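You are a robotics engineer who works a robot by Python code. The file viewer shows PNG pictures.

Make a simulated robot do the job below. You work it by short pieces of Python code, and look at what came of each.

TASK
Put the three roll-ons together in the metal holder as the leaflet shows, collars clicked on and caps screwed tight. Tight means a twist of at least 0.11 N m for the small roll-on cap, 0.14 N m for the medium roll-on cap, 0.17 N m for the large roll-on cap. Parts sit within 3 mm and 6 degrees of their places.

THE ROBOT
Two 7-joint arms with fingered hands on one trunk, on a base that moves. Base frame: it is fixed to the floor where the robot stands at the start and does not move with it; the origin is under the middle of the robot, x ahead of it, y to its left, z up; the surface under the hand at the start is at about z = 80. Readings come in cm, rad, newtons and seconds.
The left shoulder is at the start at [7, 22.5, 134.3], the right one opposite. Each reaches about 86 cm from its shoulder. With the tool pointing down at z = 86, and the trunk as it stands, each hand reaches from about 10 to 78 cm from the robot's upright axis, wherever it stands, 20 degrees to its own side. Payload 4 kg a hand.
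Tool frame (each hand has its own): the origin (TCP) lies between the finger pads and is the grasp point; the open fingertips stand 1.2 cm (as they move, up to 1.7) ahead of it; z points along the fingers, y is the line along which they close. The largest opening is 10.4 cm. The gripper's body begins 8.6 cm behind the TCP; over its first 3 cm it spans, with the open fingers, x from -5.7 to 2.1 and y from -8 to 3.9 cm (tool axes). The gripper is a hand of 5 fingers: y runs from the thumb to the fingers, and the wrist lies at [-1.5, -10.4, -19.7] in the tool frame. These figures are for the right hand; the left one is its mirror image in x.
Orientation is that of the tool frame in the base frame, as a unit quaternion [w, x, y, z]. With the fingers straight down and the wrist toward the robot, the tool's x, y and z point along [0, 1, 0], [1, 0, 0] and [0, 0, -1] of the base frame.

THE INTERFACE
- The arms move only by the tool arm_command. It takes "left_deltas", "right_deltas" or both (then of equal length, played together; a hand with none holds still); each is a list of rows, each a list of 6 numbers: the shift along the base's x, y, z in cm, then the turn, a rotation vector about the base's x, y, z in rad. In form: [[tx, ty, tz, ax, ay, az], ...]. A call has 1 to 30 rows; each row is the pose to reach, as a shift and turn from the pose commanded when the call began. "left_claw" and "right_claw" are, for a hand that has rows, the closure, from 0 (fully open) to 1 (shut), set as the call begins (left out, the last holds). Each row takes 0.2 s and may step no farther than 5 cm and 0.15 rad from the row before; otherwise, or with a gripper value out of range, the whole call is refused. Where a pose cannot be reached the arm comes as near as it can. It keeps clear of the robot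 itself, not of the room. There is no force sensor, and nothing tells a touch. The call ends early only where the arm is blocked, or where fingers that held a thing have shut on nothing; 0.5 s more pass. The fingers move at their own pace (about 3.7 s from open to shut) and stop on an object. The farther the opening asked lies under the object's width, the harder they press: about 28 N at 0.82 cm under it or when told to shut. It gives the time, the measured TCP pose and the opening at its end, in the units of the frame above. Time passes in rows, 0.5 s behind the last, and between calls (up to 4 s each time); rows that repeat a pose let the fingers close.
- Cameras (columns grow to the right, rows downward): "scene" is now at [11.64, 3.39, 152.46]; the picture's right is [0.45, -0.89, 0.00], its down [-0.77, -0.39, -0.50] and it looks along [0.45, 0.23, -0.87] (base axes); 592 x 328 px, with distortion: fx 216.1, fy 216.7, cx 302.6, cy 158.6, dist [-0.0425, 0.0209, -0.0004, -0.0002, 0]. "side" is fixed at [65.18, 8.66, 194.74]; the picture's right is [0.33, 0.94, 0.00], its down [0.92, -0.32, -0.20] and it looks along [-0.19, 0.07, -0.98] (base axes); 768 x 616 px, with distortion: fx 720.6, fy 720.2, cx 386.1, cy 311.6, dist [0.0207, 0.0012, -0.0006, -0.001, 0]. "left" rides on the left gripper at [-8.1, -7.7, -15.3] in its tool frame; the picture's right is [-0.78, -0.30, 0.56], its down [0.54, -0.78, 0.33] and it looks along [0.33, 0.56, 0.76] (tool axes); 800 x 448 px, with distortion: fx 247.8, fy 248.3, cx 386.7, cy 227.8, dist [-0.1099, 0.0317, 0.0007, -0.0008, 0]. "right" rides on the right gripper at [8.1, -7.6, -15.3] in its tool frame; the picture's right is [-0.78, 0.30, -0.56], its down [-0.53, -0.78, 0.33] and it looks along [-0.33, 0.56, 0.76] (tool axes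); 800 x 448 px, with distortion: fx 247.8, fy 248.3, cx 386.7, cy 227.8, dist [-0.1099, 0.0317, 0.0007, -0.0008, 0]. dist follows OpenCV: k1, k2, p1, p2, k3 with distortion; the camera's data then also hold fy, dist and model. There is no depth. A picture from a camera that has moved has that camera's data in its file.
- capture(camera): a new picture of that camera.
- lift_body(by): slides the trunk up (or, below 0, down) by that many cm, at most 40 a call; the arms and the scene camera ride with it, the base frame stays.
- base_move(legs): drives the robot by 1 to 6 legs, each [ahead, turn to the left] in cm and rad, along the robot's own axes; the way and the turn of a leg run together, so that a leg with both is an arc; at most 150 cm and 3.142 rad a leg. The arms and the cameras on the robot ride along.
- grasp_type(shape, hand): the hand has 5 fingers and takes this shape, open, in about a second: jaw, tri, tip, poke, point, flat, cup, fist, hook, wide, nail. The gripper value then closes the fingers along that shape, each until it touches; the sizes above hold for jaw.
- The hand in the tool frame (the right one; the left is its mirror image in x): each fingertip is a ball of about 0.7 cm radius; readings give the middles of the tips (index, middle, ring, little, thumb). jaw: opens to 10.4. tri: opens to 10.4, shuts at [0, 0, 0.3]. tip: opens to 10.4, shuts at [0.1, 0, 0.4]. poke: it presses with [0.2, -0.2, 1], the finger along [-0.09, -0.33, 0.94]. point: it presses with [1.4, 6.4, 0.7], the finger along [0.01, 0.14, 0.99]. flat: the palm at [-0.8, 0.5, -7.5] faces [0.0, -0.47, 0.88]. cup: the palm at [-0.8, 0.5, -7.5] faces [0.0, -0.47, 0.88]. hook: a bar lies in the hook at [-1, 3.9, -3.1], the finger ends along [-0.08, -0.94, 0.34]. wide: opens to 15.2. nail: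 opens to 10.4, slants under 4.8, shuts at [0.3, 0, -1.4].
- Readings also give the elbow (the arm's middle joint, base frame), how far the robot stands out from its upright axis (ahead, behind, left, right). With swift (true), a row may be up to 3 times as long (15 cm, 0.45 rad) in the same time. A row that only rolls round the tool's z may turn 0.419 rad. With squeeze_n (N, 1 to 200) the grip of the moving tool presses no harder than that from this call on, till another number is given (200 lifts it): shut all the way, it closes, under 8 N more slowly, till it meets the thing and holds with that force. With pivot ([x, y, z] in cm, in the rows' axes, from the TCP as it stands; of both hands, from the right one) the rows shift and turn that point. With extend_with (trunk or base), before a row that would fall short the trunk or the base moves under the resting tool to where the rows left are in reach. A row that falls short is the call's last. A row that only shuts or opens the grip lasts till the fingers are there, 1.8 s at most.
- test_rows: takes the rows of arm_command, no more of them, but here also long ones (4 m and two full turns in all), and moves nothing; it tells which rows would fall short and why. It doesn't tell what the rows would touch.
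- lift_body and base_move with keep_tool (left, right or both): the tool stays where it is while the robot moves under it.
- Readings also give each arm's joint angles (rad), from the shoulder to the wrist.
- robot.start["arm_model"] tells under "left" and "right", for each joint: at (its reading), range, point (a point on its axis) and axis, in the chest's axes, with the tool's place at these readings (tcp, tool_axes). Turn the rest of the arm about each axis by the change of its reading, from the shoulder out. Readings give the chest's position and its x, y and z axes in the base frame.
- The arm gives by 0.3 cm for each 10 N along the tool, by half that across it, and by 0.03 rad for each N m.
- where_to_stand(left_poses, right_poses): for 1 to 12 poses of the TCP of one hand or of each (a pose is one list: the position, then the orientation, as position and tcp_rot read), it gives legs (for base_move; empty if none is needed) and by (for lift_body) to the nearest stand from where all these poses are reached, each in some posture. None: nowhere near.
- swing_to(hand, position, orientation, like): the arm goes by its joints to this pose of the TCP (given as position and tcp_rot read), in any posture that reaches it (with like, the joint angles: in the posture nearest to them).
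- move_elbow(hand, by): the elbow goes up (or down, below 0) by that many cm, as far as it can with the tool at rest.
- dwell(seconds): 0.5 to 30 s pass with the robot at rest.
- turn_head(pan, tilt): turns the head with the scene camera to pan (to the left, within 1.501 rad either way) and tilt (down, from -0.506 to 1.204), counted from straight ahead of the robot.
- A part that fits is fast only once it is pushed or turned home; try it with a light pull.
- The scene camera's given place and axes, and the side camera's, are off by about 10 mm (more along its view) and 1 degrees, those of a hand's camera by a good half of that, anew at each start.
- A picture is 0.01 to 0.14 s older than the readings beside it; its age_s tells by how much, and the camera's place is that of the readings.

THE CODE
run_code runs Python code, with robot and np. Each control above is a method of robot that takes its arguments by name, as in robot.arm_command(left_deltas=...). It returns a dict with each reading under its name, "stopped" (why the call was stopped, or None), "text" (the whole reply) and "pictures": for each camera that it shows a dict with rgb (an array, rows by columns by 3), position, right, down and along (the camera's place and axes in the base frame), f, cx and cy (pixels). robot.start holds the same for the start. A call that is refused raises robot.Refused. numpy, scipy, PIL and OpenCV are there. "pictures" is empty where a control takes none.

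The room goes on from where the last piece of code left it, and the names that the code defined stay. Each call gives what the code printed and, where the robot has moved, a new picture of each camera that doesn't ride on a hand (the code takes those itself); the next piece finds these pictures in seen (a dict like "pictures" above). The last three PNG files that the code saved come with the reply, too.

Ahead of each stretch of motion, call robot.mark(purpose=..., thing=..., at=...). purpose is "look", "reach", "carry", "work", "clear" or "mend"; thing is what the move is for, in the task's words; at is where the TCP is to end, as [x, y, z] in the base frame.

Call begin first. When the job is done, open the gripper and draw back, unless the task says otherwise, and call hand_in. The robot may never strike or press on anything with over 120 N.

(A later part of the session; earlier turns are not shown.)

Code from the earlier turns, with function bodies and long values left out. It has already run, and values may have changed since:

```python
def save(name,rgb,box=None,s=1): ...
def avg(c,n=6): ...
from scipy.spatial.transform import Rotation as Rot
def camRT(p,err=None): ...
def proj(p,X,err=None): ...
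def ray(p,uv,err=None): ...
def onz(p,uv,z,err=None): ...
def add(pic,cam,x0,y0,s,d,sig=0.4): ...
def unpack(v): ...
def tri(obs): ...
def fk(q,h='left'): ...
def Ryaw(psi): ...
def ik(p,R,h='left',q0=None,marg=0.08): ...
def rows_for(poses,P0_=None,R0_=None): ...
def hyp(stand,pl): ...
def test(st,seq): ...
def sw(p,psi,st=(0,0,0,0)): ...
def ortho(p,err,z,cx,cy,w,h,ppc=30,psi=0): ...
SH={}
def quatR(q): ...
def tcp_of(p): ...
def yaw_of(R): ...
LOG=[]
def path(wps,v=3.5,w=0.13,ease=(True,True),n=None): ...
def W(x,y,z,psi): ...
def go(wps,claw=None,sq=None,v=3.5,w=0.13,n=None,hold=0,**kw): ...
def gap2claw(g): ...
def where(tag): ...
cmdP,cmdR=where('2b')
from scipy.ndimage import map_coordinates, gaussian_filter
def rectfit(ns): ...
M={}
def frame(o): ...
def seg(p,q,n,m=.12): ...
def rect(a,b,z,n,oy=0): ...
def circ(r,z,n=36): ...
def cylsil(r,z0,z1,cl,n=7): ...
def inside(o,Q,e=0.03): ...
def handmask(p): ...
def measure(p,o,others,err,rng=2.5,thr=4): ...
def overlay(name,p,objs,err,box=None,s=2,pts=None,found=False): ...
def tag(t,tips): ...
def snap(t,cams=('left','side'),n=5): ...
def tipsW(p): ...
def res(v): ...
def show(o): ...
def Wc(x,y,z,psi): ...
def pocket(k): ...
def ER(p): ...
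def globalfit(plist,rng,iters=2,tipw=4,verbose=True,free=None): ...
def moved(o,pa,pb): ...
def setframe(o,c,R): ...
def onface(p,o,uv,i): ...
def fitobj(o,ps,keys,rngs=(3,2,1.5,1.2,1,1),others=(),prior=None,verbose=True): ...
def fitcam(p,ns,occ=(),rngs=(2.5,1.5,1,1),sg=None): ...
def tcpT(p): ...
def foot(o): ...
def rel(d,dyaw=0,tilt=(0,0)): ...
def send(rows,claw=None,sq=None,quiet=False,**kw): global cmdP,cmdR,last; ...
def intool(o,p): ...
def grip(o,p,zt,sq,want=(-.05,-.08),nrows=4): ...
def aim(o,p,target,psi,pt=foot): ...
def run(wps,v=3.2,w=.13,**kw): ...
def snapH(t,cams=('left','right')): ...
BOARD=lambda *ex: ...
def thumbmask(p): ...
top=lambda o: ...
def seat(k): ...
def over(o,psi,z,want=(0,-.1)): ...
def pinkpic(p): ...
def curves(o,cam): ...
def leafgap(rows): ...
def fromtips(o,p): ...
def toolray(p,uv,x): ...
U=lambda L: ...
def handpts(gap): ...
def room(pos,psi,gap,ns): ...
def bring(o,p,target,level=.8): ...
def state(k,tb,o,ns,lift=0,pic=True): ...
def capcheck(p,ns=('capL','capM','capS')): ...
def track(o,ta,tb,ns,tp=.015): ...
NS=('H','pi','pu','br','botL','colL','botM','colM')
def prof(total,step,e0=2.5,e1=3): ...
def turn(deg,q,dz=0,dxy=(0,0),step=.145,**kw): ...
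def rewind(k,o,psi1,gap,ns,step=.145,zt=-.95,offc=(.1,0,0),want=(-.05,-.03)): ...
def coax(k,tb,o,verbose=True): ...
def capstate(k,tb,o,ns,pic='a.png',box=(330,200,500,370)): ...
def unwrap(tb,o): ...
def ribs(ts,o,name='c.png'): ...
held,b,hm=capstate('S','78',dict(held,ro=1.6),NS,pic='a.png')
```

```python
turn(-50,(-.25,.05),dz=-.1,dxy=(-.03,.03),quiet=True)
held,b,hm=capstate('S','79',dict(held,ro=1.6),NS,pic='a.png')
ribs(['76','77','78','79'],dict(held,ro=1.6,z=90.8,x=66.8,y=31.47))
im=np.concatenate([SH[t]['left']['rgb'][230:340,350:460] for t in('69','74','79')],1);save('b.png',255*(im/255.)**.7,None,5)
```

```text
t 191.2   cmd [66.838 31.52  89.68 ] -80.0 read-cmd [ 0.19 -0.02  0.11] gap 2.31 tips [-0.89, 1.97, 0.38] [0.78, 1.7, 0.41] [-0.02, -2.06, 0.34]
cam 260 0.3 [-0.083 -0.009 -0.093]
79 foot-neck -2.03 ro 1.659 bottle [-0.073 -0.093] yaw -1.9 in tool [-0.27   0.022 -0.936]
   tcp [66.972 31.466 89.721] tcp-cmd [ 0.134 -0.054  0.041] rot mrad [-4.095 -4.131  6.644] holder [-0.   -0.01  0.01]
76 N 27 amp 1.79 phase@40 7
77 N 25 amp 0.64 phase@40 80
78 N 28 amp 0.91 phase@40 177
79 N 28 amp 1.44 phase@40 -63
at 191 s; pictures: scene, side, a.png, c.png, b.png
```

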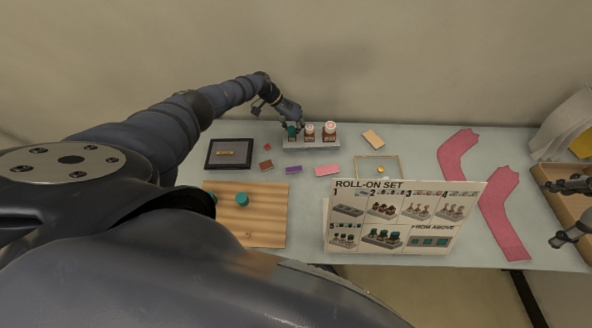

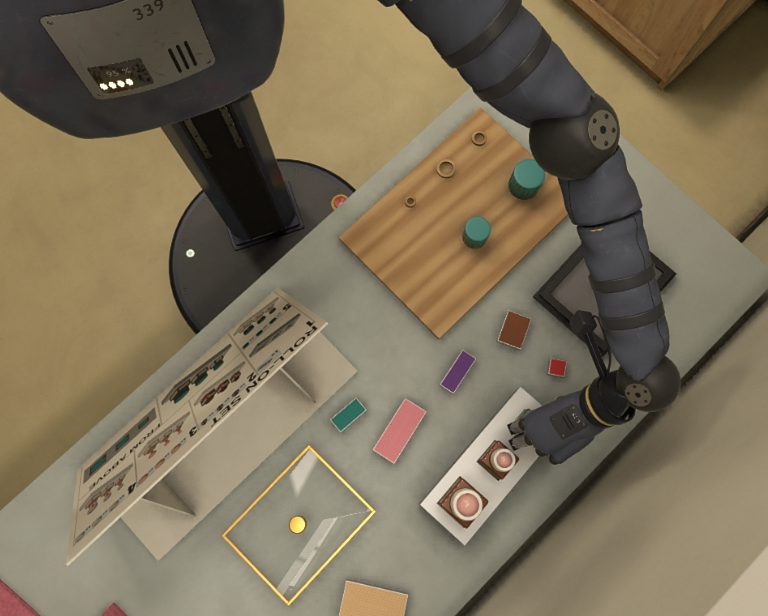

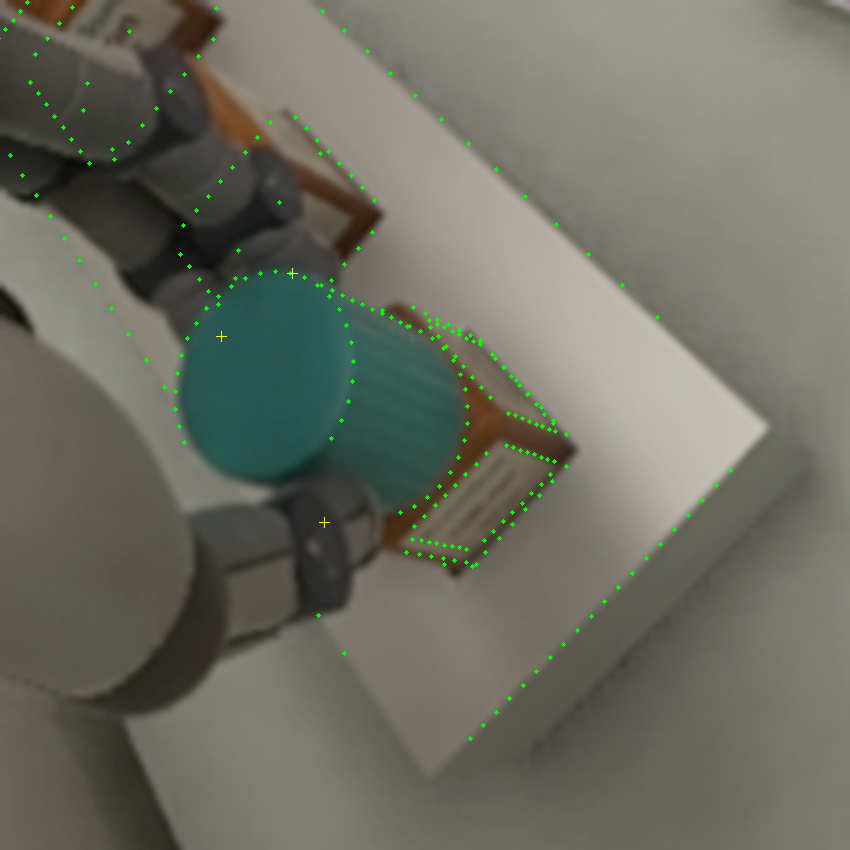

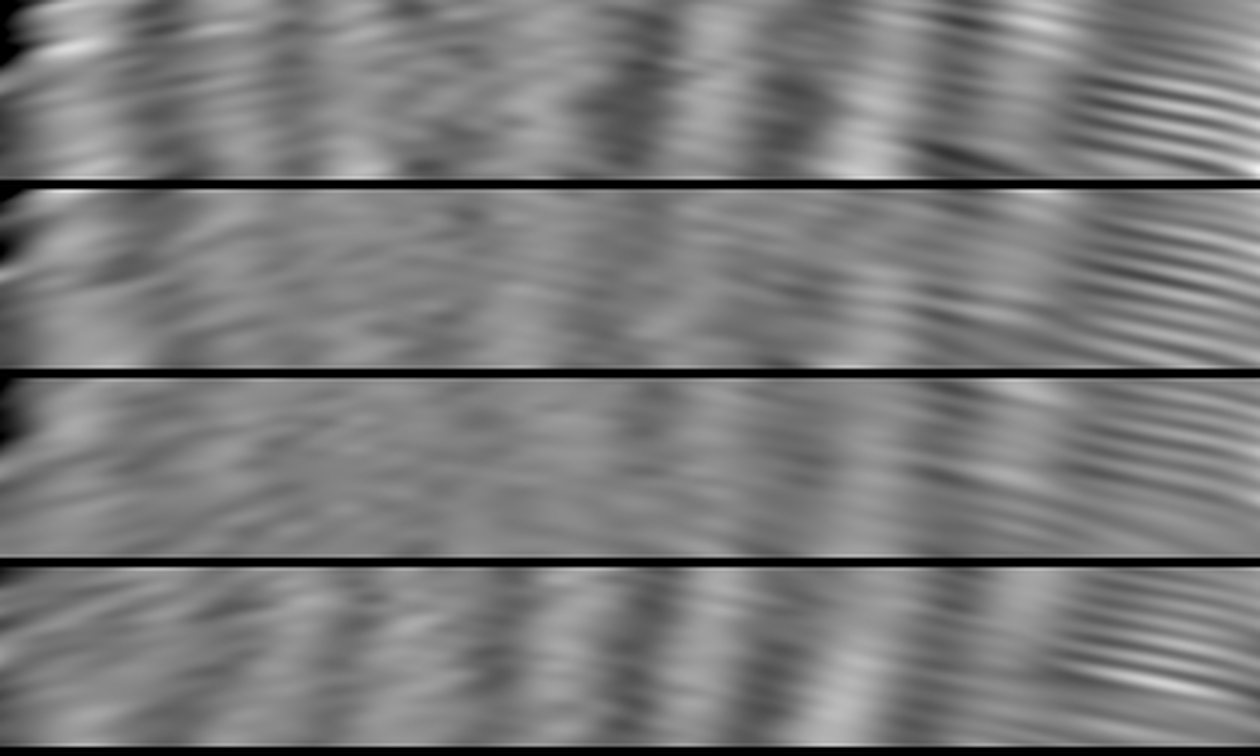

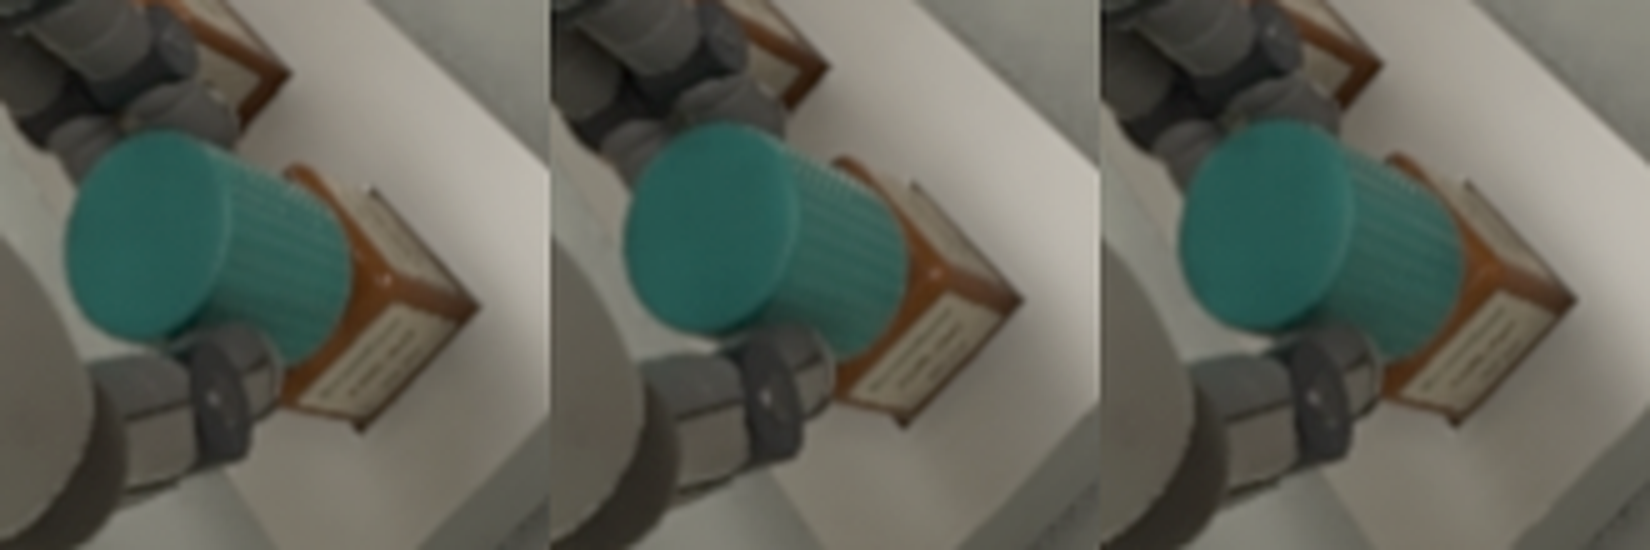

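```python
held=dict(held,ro=1.6,z=90.72,x=66.78,y=31.47)
rewind('S',held,50,4.6,['colM','balM'],want=(-.04,0),zt=-.9)
held,b,hm=capstate('S','80',held,NS,pic=None)
send([[0]*6],claw=1,sq=18,quiet=True)
held,b,hm=capstate('S','81',dict(held,ro=1.6),NS,pic=None)
turn(-45,(-.1,.02),dz=-.1,quiet=True)
held,b,hm=capstate('S','82',dict(held,ro=1.6),NS,pic='a.png')
ribs(['81','82'],dict(held,ro=1.6,z=90.75,x=66.8,y=31.47))
def strip(ts,name='b.png',s=5,box=(345,215,465,345)):
    im=np.concatenate([SH[t]['left']['rgb'][box[1]:box[3],box[0]:box[2]] for t in ts],1);save(name,255*(im/255.)**.7,None,s)
strip(['81','82'])
```

```text
room ('colM', 0.56)
t 192.7   cmd [66.838 31.52  89.68 ] -80.0 read-cmd [0.21 0.02 0.06] gap 4.64 tips [-0.94, 2.98, 0.39] [0.84, 2.98, 0.35] [0.05, -3.05, 0.32]
t 196.8   cmd [66.649 31.507 89.82 ] 50.0 read-cmd [0.04 0.05 0.02] gap 4.64 tips [-0.94, 2.98, 0.39] [0.84, 2.98, 0.35] [0.05, -3.05, 0.32]
   q [0.578, 0.602, -0.976, 1.347, 0.166, -1.312, 1.634] elbow [33.14, 39.89, 118.24] chest z 141.15
cam 322 0.35 [-0.017 -0.018 -0.051]
80 foot-neck -1.92 ro 1.597 bottle [0.118 0.015] yaw -3.2 in tool [-0.185  0.08  -0.957]
   tcp [66.705 31.563 89.813] tcp-cmd [ 0.056  0.056 -0.007] rot mrad [-1.489  0.01   2.01 ] holder [-0.01 -0.02  0.01]
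t 198.5   cmd [66.649 31.507 89.82 ] 50.0 read-cmd [ 0.02  0.07 -0.03] gap 2.51 tips [-0.86, 1.92, 0.43] [0.88, 1.77, 0.3] [-0.07, -2.12, 0.37]
cam 312 0.3 [-0.014 -0.001 -0.033]
81 foot-neck -1.93 ro 1.580 bottle [ 0.12  -0.066] yaw -4.3 in tool [-0.278  0.016 -0.98 ]
   tcp [66.676 31.591 89.781] tcp-cmd [ 0.027  0.084 -0.039] rot mrad [-1.537  0.398  0.749] holder [-0.01 -0.02  0.02]
t 200.5   cmd [66.71  31.556 89.72 ] 5.0 read-cmd [0.25 0.08 0.09] gap 2.38 tips [-0.83, 1.84, 0.43] [0.88, 1.77, 0.3] [-0.26, -2.11, 0.32]
cam 412 0.3 [ 0.015  0.034 -0.009]
82 foot-neck -2.01 ro 1.619 bottle [ 0.074 -0.093] yaw -2.4 in tool [-0.211  0.037 -0.904]
   tcp [66.796 31.61  89.777] tcp-cmd [0.086 0.054 0.057] rot mrad [5.25  0.035 8.269] holder [ 0.   -0.02 -0.  ]
81 N 36 amp 0.83 phase@40 76
82 N 26 amp 0.75 phase@40 73
at 201 s; pictures: scene, side, a.png, c.png, b.png
```

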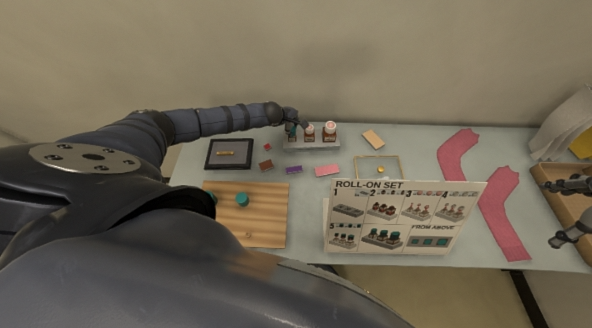

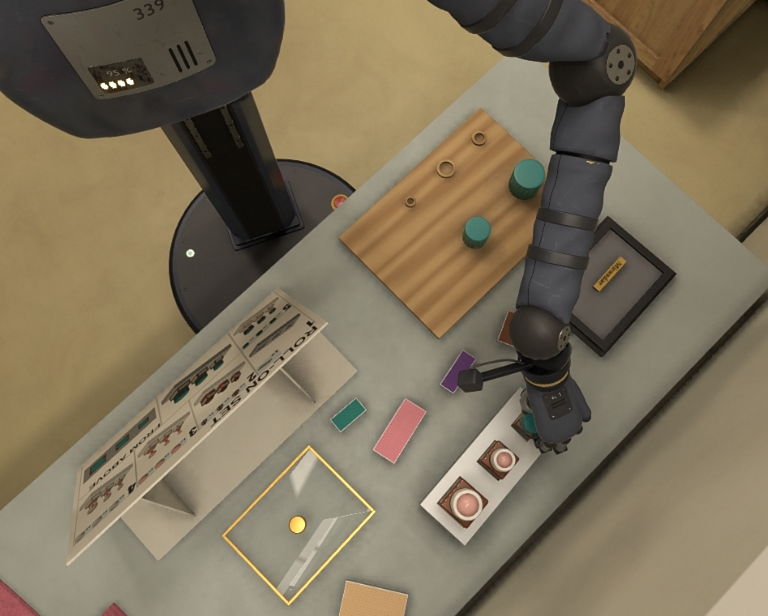

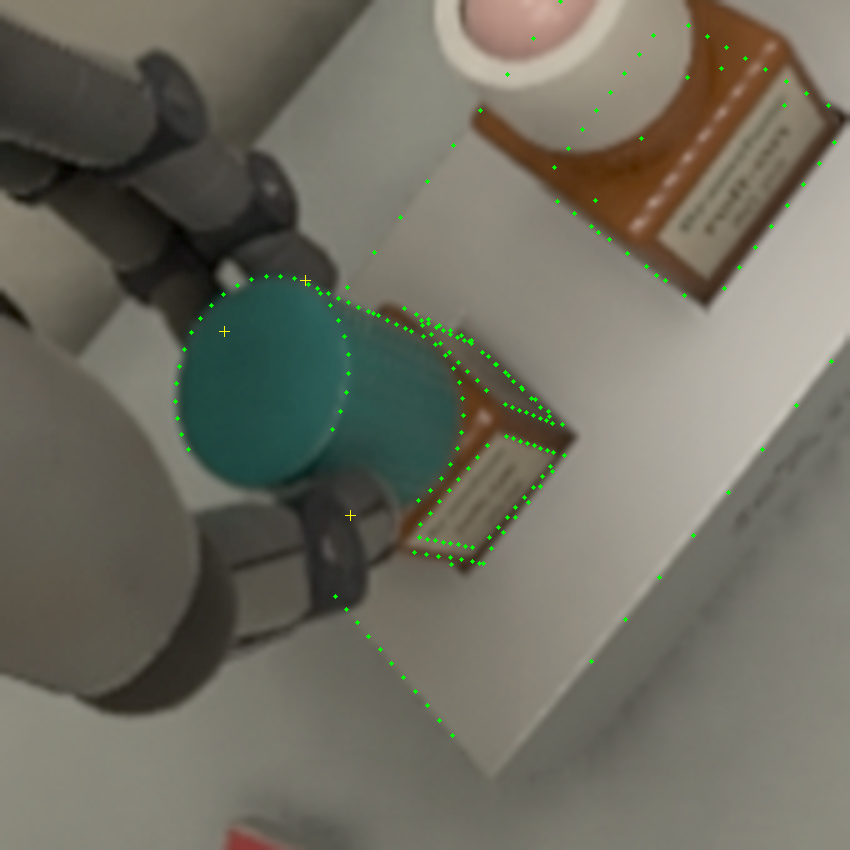

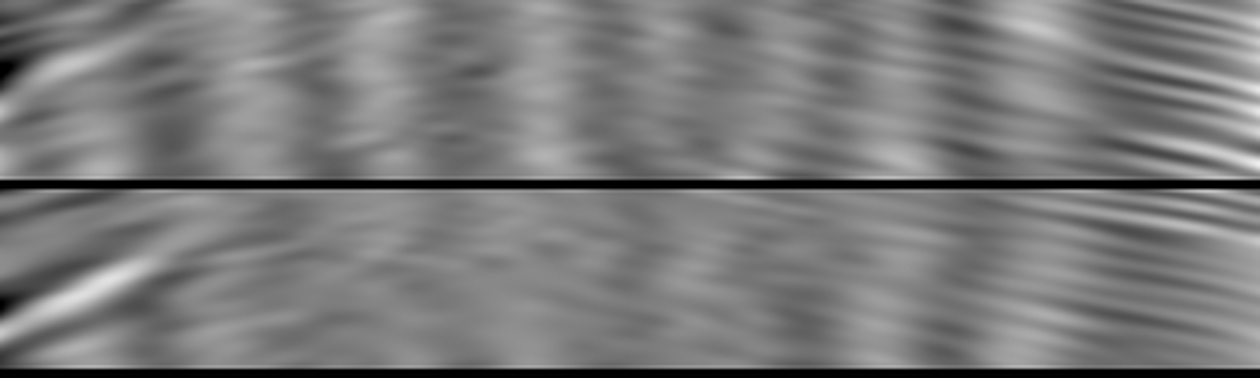

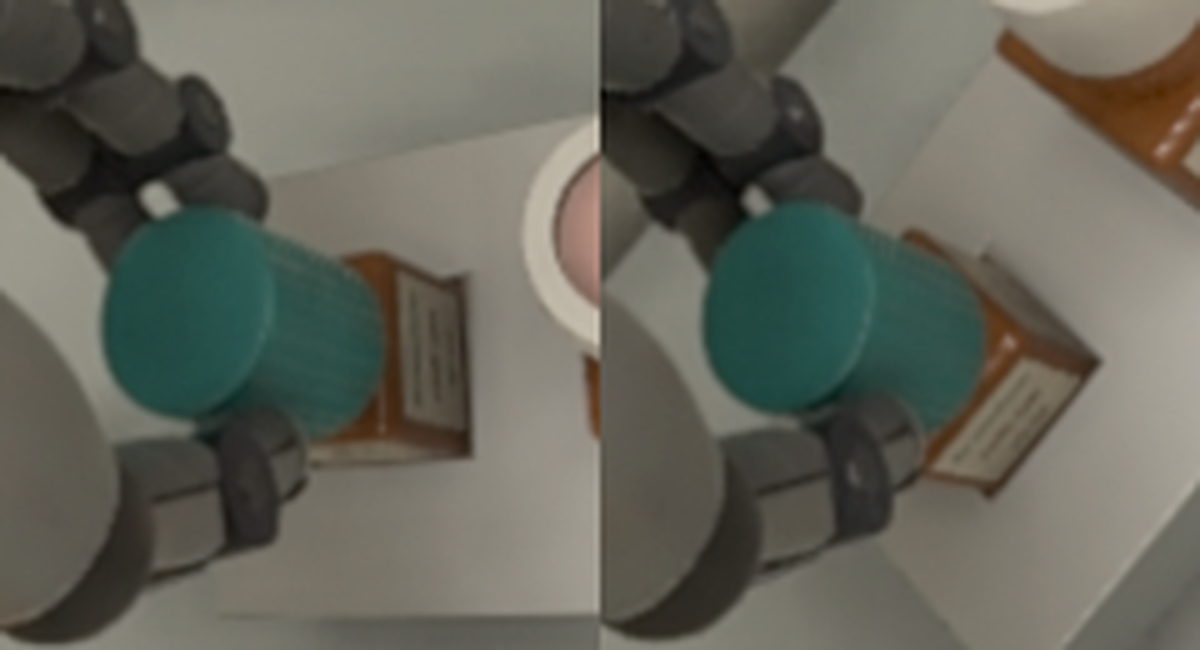

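```python
turn(-20,(-.15,.02),dz=-.02,step=.1,quiet=True)
held,b,hm=capstate('S','83',dict(held,ro=1.6),NS,pic='a.png')
ribs(['81','82','83'],dict(held,ro=1.6,z=90.75,x=66.8,y=31.47));strip(['81','82','83'],s=4.4)
```

```text
t 202.0   cmd [66.762 31.558 89.7  ] -15.0 read-cmd [0.3  0.15 0.08] gap 2.28 tips [-0.92, 1.93, 0.34] [0.88, 1.53, 0.3] [-0.4, -2.14, 0.29]
cam 421 0.3 [0.082 0.084 0.059]
83 foot-neck -2.01 ro 1.596 bottle [ 0.109 -0.107] yaw -2.4 in tool [-0.336  0.084 -0.946]
   tcp [66.889 31.737 89.731] tcp-cmd [0.126 0.179 0.031] rot mrad [ 5.625 -0.964 15.974] holder [-0.   -0.01  0.01]
81 N 36 amp 0.83 phase@40 76
82 N 26 amp 0.75 phase@40 73
83 N 29 amp 0.70 phase@40 -90
at 202 s; pictures: scene, side, a.png, c.png, b.png
```

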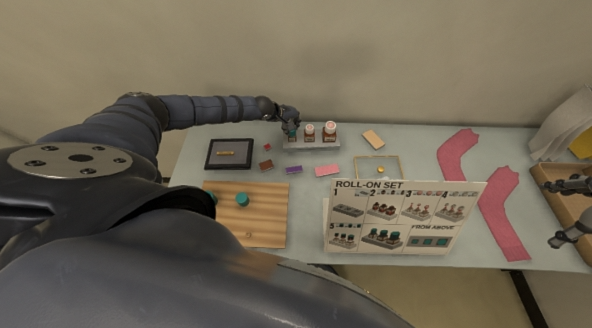

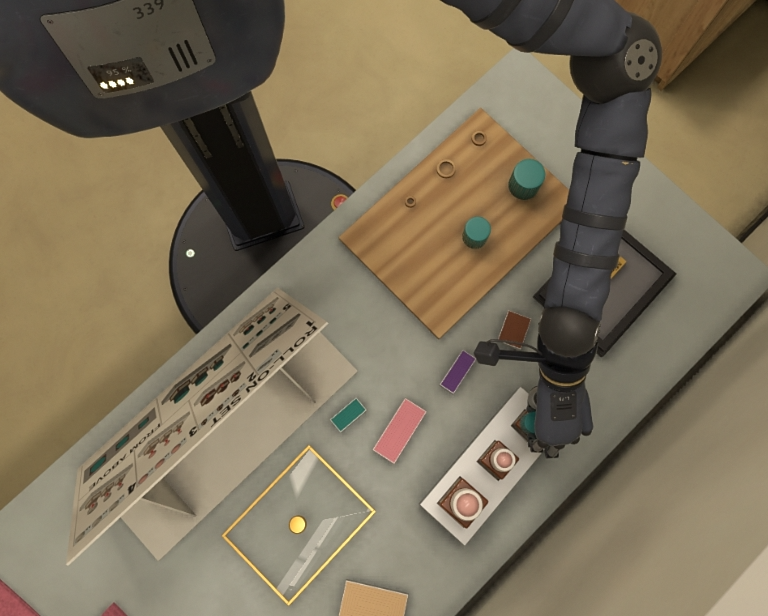

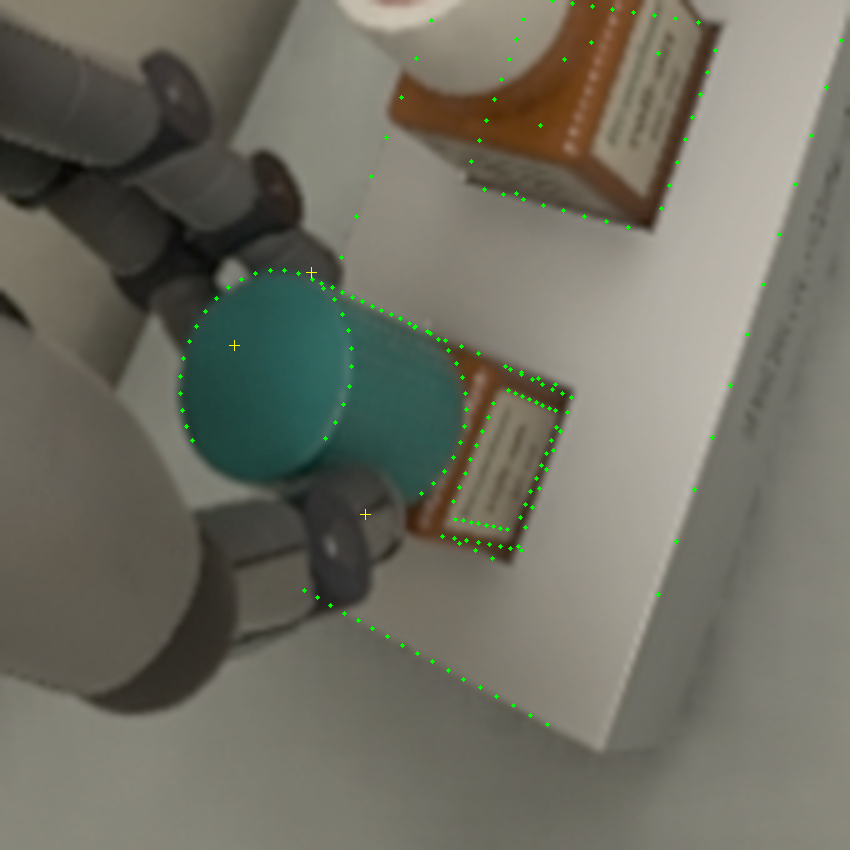

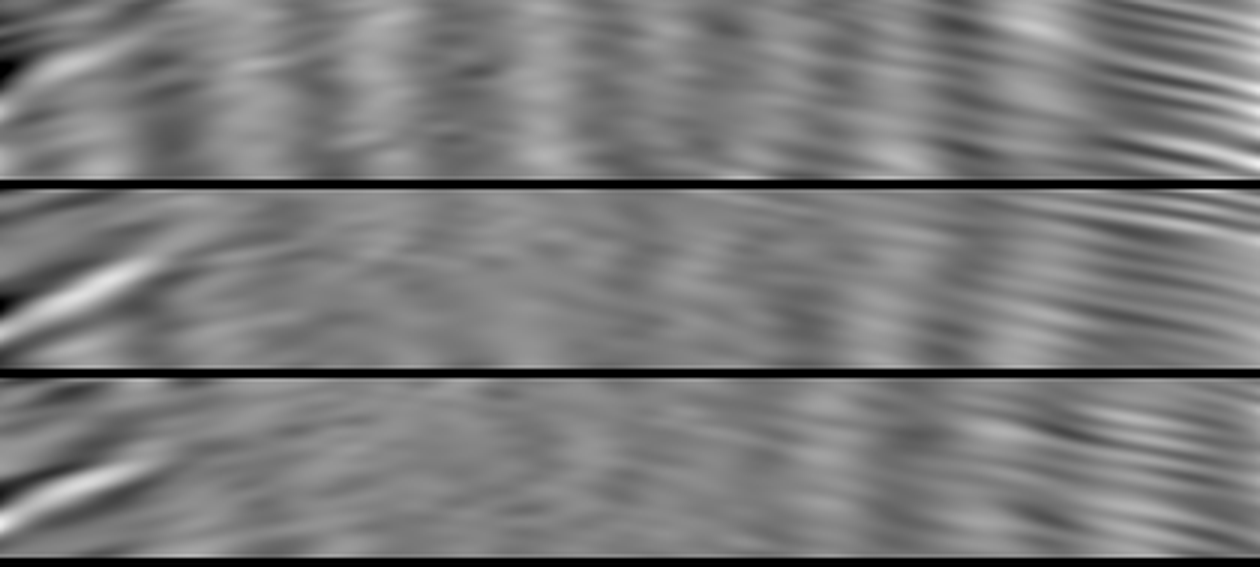

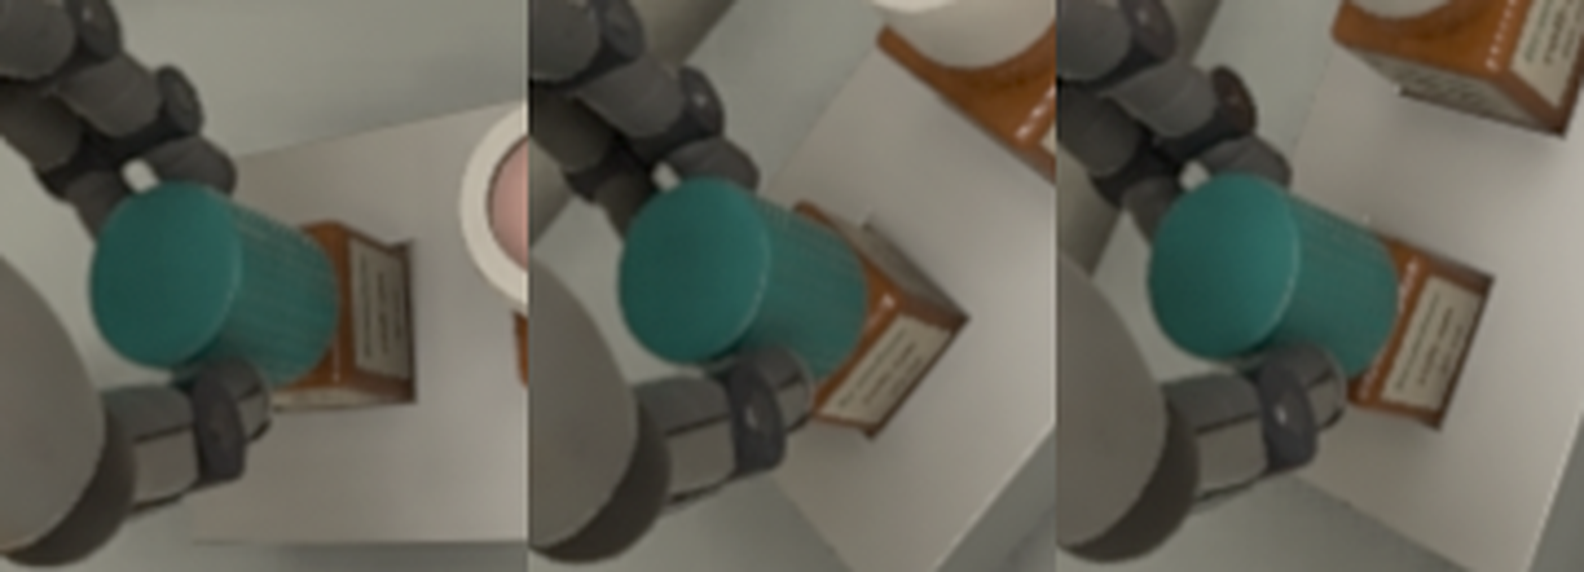

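```python
for c,R,r in LOG[-24:]:
    print(r['time'],np.round(c,2),round(yaw_of(R),1),r['left_finger_gap'],r['left_joint angles'])
print(sorted(SH.keys(),key=str)[-40:])
o=M['capM']
for psi in (-10,10,25,40,60):
    print(psi,room(over(o,psi,top(o)[2]-.85),psi,5.9,['capL']))
save('a.png',robot.capture(camera='side')['pictures']['side']['rgb'],None,1.5)
```

```text
152.4 [66.51 31.39 92.98] 95.0 2.37 [0.604, 0.255, -0.543, 1.079, -0.106, -1.78, 1.932]
153.4 [66.46 31.43 92.71] 95.0 2.37 [0.606, 0.25, -0.553, 1.065, -0.12, -1.785, 1.936]
154.7 [66.59 31.41 92.01] 95.0 2.37 [0.609, 0.241, -0.553, 1.033, -0.124, -1.761, 1.941]
155.9 [66.6  31.37 90.47] 95.0 2.37 [0.613, 0.222, -0.557, 0.969, -0.133, -1.71, 1.958]
156.8 [66.62 31.41 90.09] 95.0 2.45 [0.614, 0.218, -0.557, 0.956, -0.134, -1.702, 1.96]
159.8 [66.61 31.51 90.04] 10.0 2.35 [0.442, 0.738, -0.84, 1.436, 0.298, -0.834, 0.934]
162.6 [66.69 31.47 89.89] -80.0 2.35 [0.829, 0.613, -1.045, 0.661, 1.904, -1.131, -1.745]
164.1 [66.69 31.47 89.89] -80.0 4.55 [0.829, 0.609, -1.045, 0.653, 1.901, -1.134, -1.747]
169.1 [66.63 31.46 90.14] 95.0 4.55 [0.634, 0.271, -0.654, 0.974, -0.016, -1.693, 2.012]
170.8 [66.63 31.46 90.14] 95.0 2.44 [0.634, 0.271, -0.656, 0.974, -0.016, -1.691, 2.011]
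174.1 [66.66 31.61 89.94] -10.0 2.38 [0.609, 0.85, -1.098, 1.361, 0.686, -0.565, 0.539]
176.0 [66.71 31.59 89.86] -45.0 2.37 [0.744, 0.819, -1.189, 1.1, 1.744, -0.6, -0.902]
177.7 [66.75 31.55 89.83] -80.0 2.41 [0.86, 0.607, -1.117, 0.653, 1.92, -1.122, -1.721]
179.2 [66.75 31.55 89.83] -80.0 4.62 [0.86, 0.606, -1.115, 0.649, 1.92, -1.122, -1.723]
183.7 [66.52 31.53 90.03] 70.0 4.62 [0.565, 0.452, -0.826, 1.223, 0.077, -1.518, 1.798]
185.4 [66.52 31.53 90.03] 70.0 2.61 [0.565, 0.452, -0.826, 1.223, 0.075, -1.518, 1.798]
187.5 [66.57 31.6  89.88] 20.0 2.32 [0.522, 0.74, -0.969, 1.426, 0.258, -0.942, 1.194]
189.3 [66.71 31.64 89.78] -30.0 2.32 [0.829, 0.878, -1.414, 1.227, 1.44, -0.387, -0.274]
191.2 [66.84 31.52 89.68] -80.0 2.31 [0.866, 0.604, -1.134, 0.635, 1.95, -1.115, -1.738]
192.7 [66.84 31.52 89.68] -80.0 4.64 [0.871, 0.593, -1.136, 0.618, 1.946, -1.127, -1.749]
196.8 [66.65 31.51 89.82] 50.0 4.64 [0.578, 0.602, -0.976, 1.347, 0.166, -1.312, 1.634]
198.5 [66.65 31.51 89.82] 50.0 2.51 [0.578, 0.602, -0.976, 1.347, 0.166, -1.312, 1.634]
200.5 [66.71 31.56 89.72] 5.0 2.38 [0.614, 0.822, -1.129, 1.408, 0.41, -0.728, 1.007]
202.0 [66.76 31.56 89.7 ] -15.0 2.28 [0.763, 0.878, -1.342, 1.323, 0.801, -0.456, 0.518]
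['51', '52', '53', '54', '55', '56', '57', '58', '59', '6', '60', '61', '62', '63', '64', '65', '66', '67', '68', '69', '7', '70', '71', '72', '73', '74', '75', '76', '77', '78', '79', '8', '80', '81', '82', '83', '9', 'open74', 'open80', 'open86']
-10 ('capL', 6.82)
10 ('capL', 6.1)
25 ('capL', 5.58)
40 ('capL', 5.25)
60 ('capL', 5.45)
at 202 s; pictures: a.png
```

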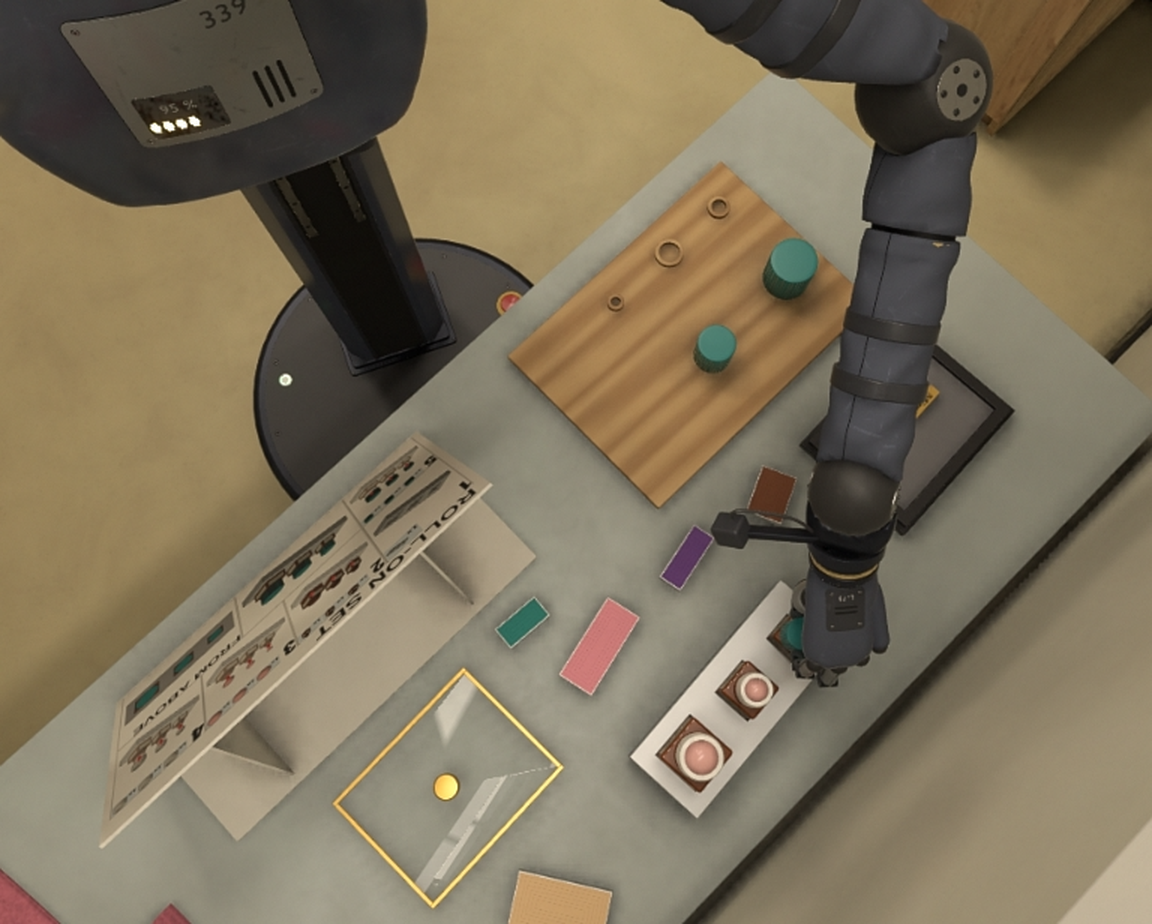

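```python
for c,R,r in LOG[-30:-23]:
    print(r['time'],np.round(c,2),round(yaw_of(R),1),r['left_finger_gap'])
m=room(cmdP,-15,5.9,['colM','balM']);print(m);assert m[1]>.5
robot.mark(purpose='clear',thing='small roll-on cap',at=[float(cmdP[0]),float(cmdP[1]),95.])
send([[0]*6],claw=gap2claw(5.9))
held,b,hm=capstate('S','84',dict(held,ro=1.6),NS)
```

```text
140.8 [66.71 31.42 90.08] 30.0 1.15
141.7 [66.71 31.44 89.48] 30.0 1.15
143.4 [66.71 31.44 89.48] 30.0 5.02
146.8 [37.84 41.84 83.95] 25.0 5.02
148.1 [37.98 41.96 83.82] 25.0 2.61
151.8 [66.73 31.44 93.43] 95.0 2.31
152.4 [66.51 31.39 92.98] 95.0 2.37
('colM', 1.66)
t 203.7   cmd [66.762 31.558 89.7  ] -15.0 read-cmd [ 0.14  0.17 -0.07] gap 5.89 tips [-0.76, 3.47, 0.42] [0.88, 3.76, 0.34] [0.03, -3.85, 0.32]
   q [0.766, 0.876, -1.351, 1.319, 0.815, -0.449, 0.501] elbow [32.81, 46.66, 125.19] chest z 141.45
cam 409 0.3 [-0.046  0.056 -0.034]
84 foot-neck -2.05 ro 1.608 bottle [ 0.127 -0.117] yaw -1.0 in tool [-0.168  0.052 -1.075]
   tcp [66.898 31.555 89.562] tcp-cmd [ 0.136 -0.003 -0.138] rot mrad [3.792 0.58  5.799] holder [ 0.   -0.01 -0.01]
at 204 s; pictures: scene, side, a.png
```

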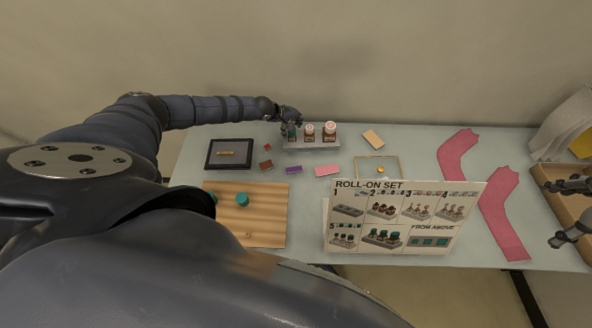

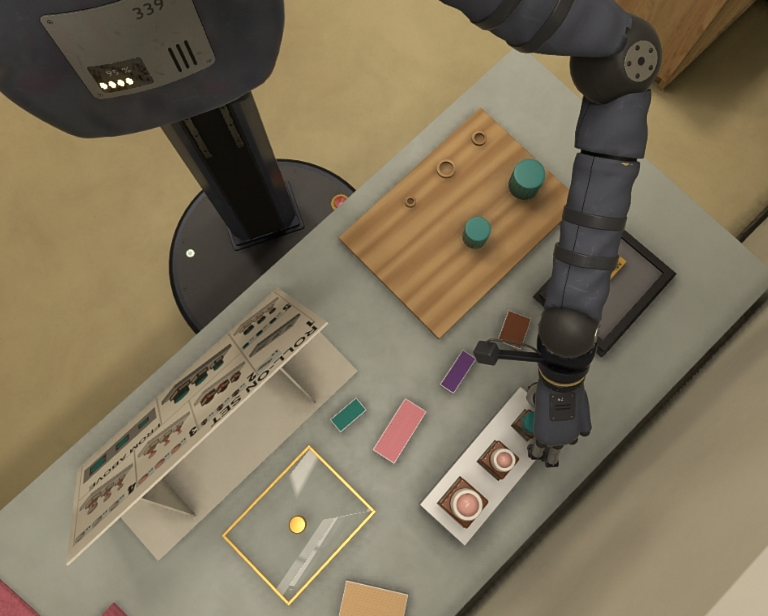

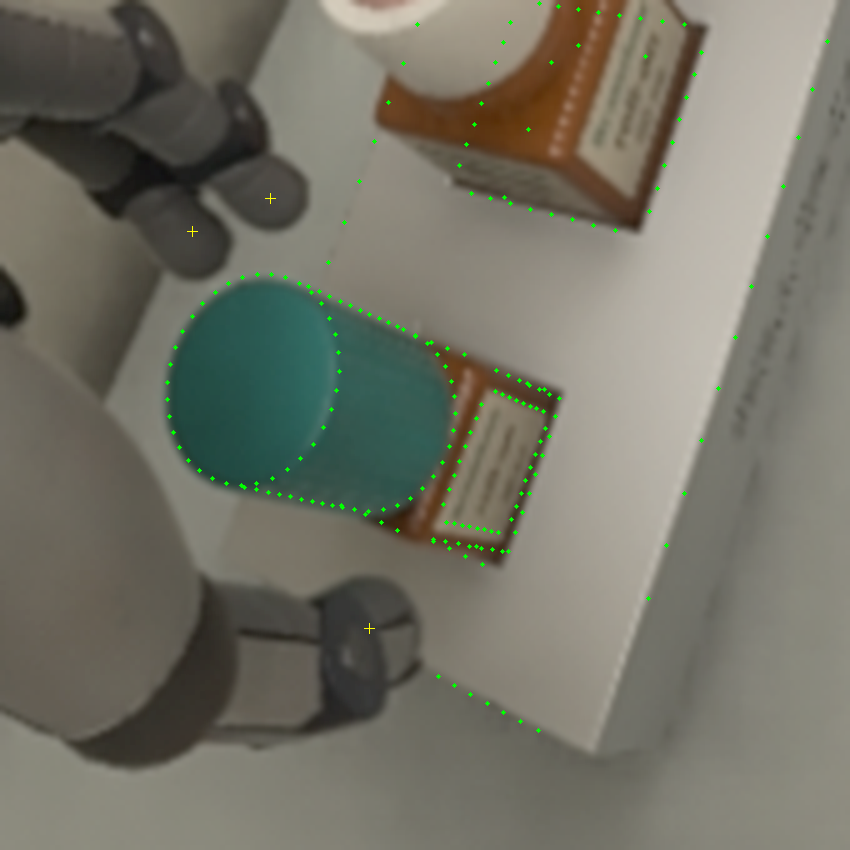

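```python
M['capS']=dict(held)
o=M['capM'];g=over(o,25,top(o)[2]-.8)
robot.mark(purpose='reach',thing='medium roll-on cap',at=[float(v) for v in g])
wps=[rel([0,0,2.6]),W(cmdP[0]-5,cmdP[1]+.6,94.5,-8),W(g[0]+3,g[1]-.3,91,22),W(g[0],g[1],87.6,25),W(*g,25)]
rows=path(wps,3.2,.13);print(len(rows),leafgap(rows))
print(min((room(cmdP+r[:3],yaw_of(Rot.from_rotvec(r[3:]).as_matrix()@cmdR),5.9,['capS','capM','capL','colM']) for r in rows),key=lambda v:v[1]))
assert leafgap(rows)>3
run(wps)
snap('85');p=SH['85']['left'];fitcam(p,BOARD('capM'))
o=fitobj(M['capM'],[p],['x','y','z'],prior=dict(x=.3,y=.3,z=.08));print(intool(o,p))
overlay('a.png',p,[o],ER(p),(300,170,530,400),4,tipsW(p));
```

```text
15 14.512196188553304
('capM', 1.01)
t 207.7   cmd [35.06  35.332 84.707] 25.0 read-cmd [0.18 0.18 0.07] gap 5.89 tips [-0.76, 3.47, 0.42] [0.88, 3.76, 0.34] [0.04, -3.7, 0.33]
   q [-0.07, 1.18, -1.222, 1.965, -0.428, -1.031, 2.114] elbow [16.56, 52.37, 126.76] chest z 141.41
cam 109 0.35 [-0.043  0.013  0.009]
fit [(51, 0.2)] {'x': (35.101, 0.02), 'y': (35.277, 0.034), 'z': (85.447, 0.053)}
[-0.116 -0.168 -0.588]
at 208 s; pictures: scene, side, a.png
```

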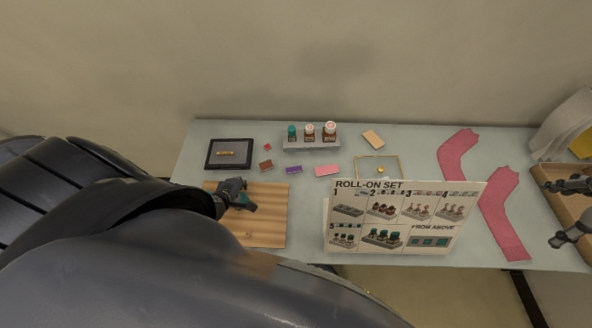

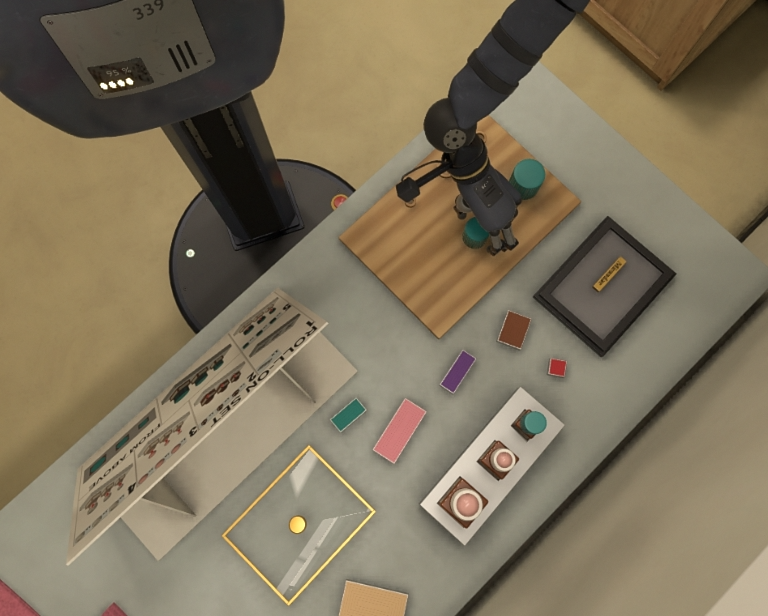

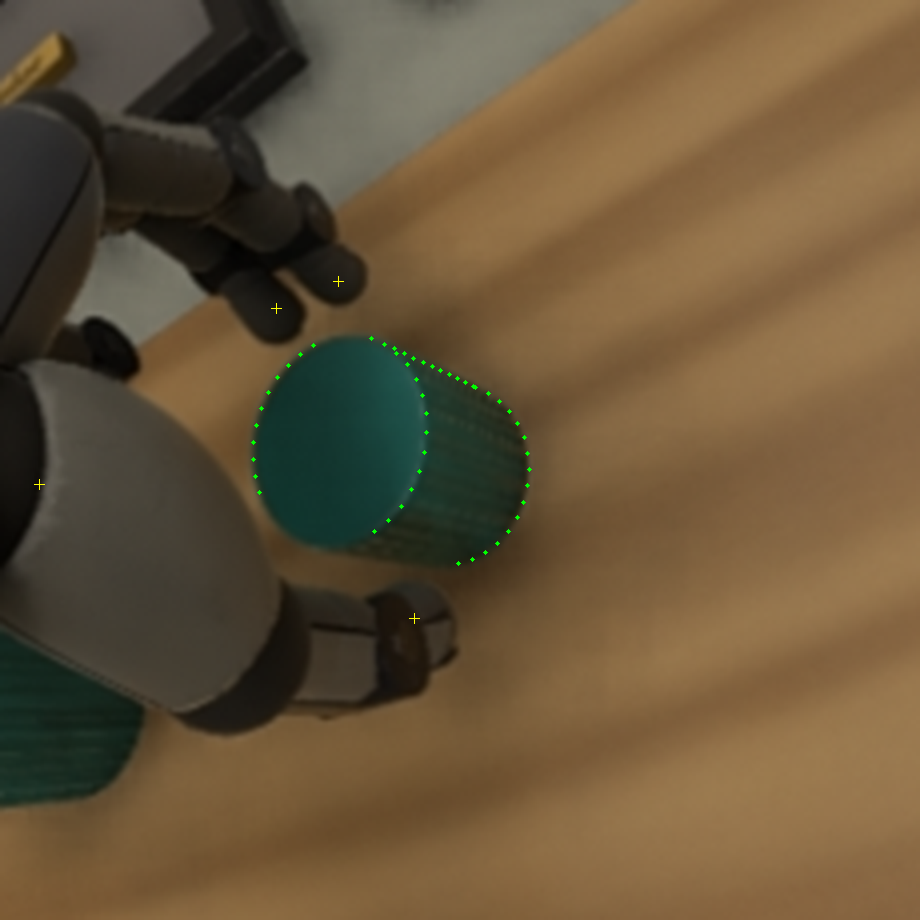

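```python
M['capM']=o
grip(o,p,-.9,18,want=(-.04,-.03))
snap('86');p=SH['86']['left'];fitcam(p,BOARD('capM'))
held=fitobj(o,[p],['x','y','z','tx','ty'],rngs=(2,1.5,1,1,1),prior=dict(x=.2,y=.2,z=.05,tx=.015,ty=.015));print(intool(held,p))
overlay('a.png',p,[held],ER(p),(300,170,530,400),4,tipsW(p));
```

```text
t 209.0   cmd [34.967 35.205 84.395] 25.0 read-cmd [0.12 0.17 0.13] gap 3.4 tips [-0.89, 2.26, 0.36] [0.87, 2.21, 0.42] [0.03, -2.9, 0.29]
cam 108 0.35 [-0.04   0.047  0.02 ]
fit [(28, 0.2)] {'x': (34.94, 0.043), 'y': (35.166, 0.034), 'z': (85.442, 0.045), 'tx': (0.007, 0.007), 'ty': (-0.003, 0.011)}
[-0.015 -0.174 -0.947]
at 209 s; pictures: scene, side, a.png
```

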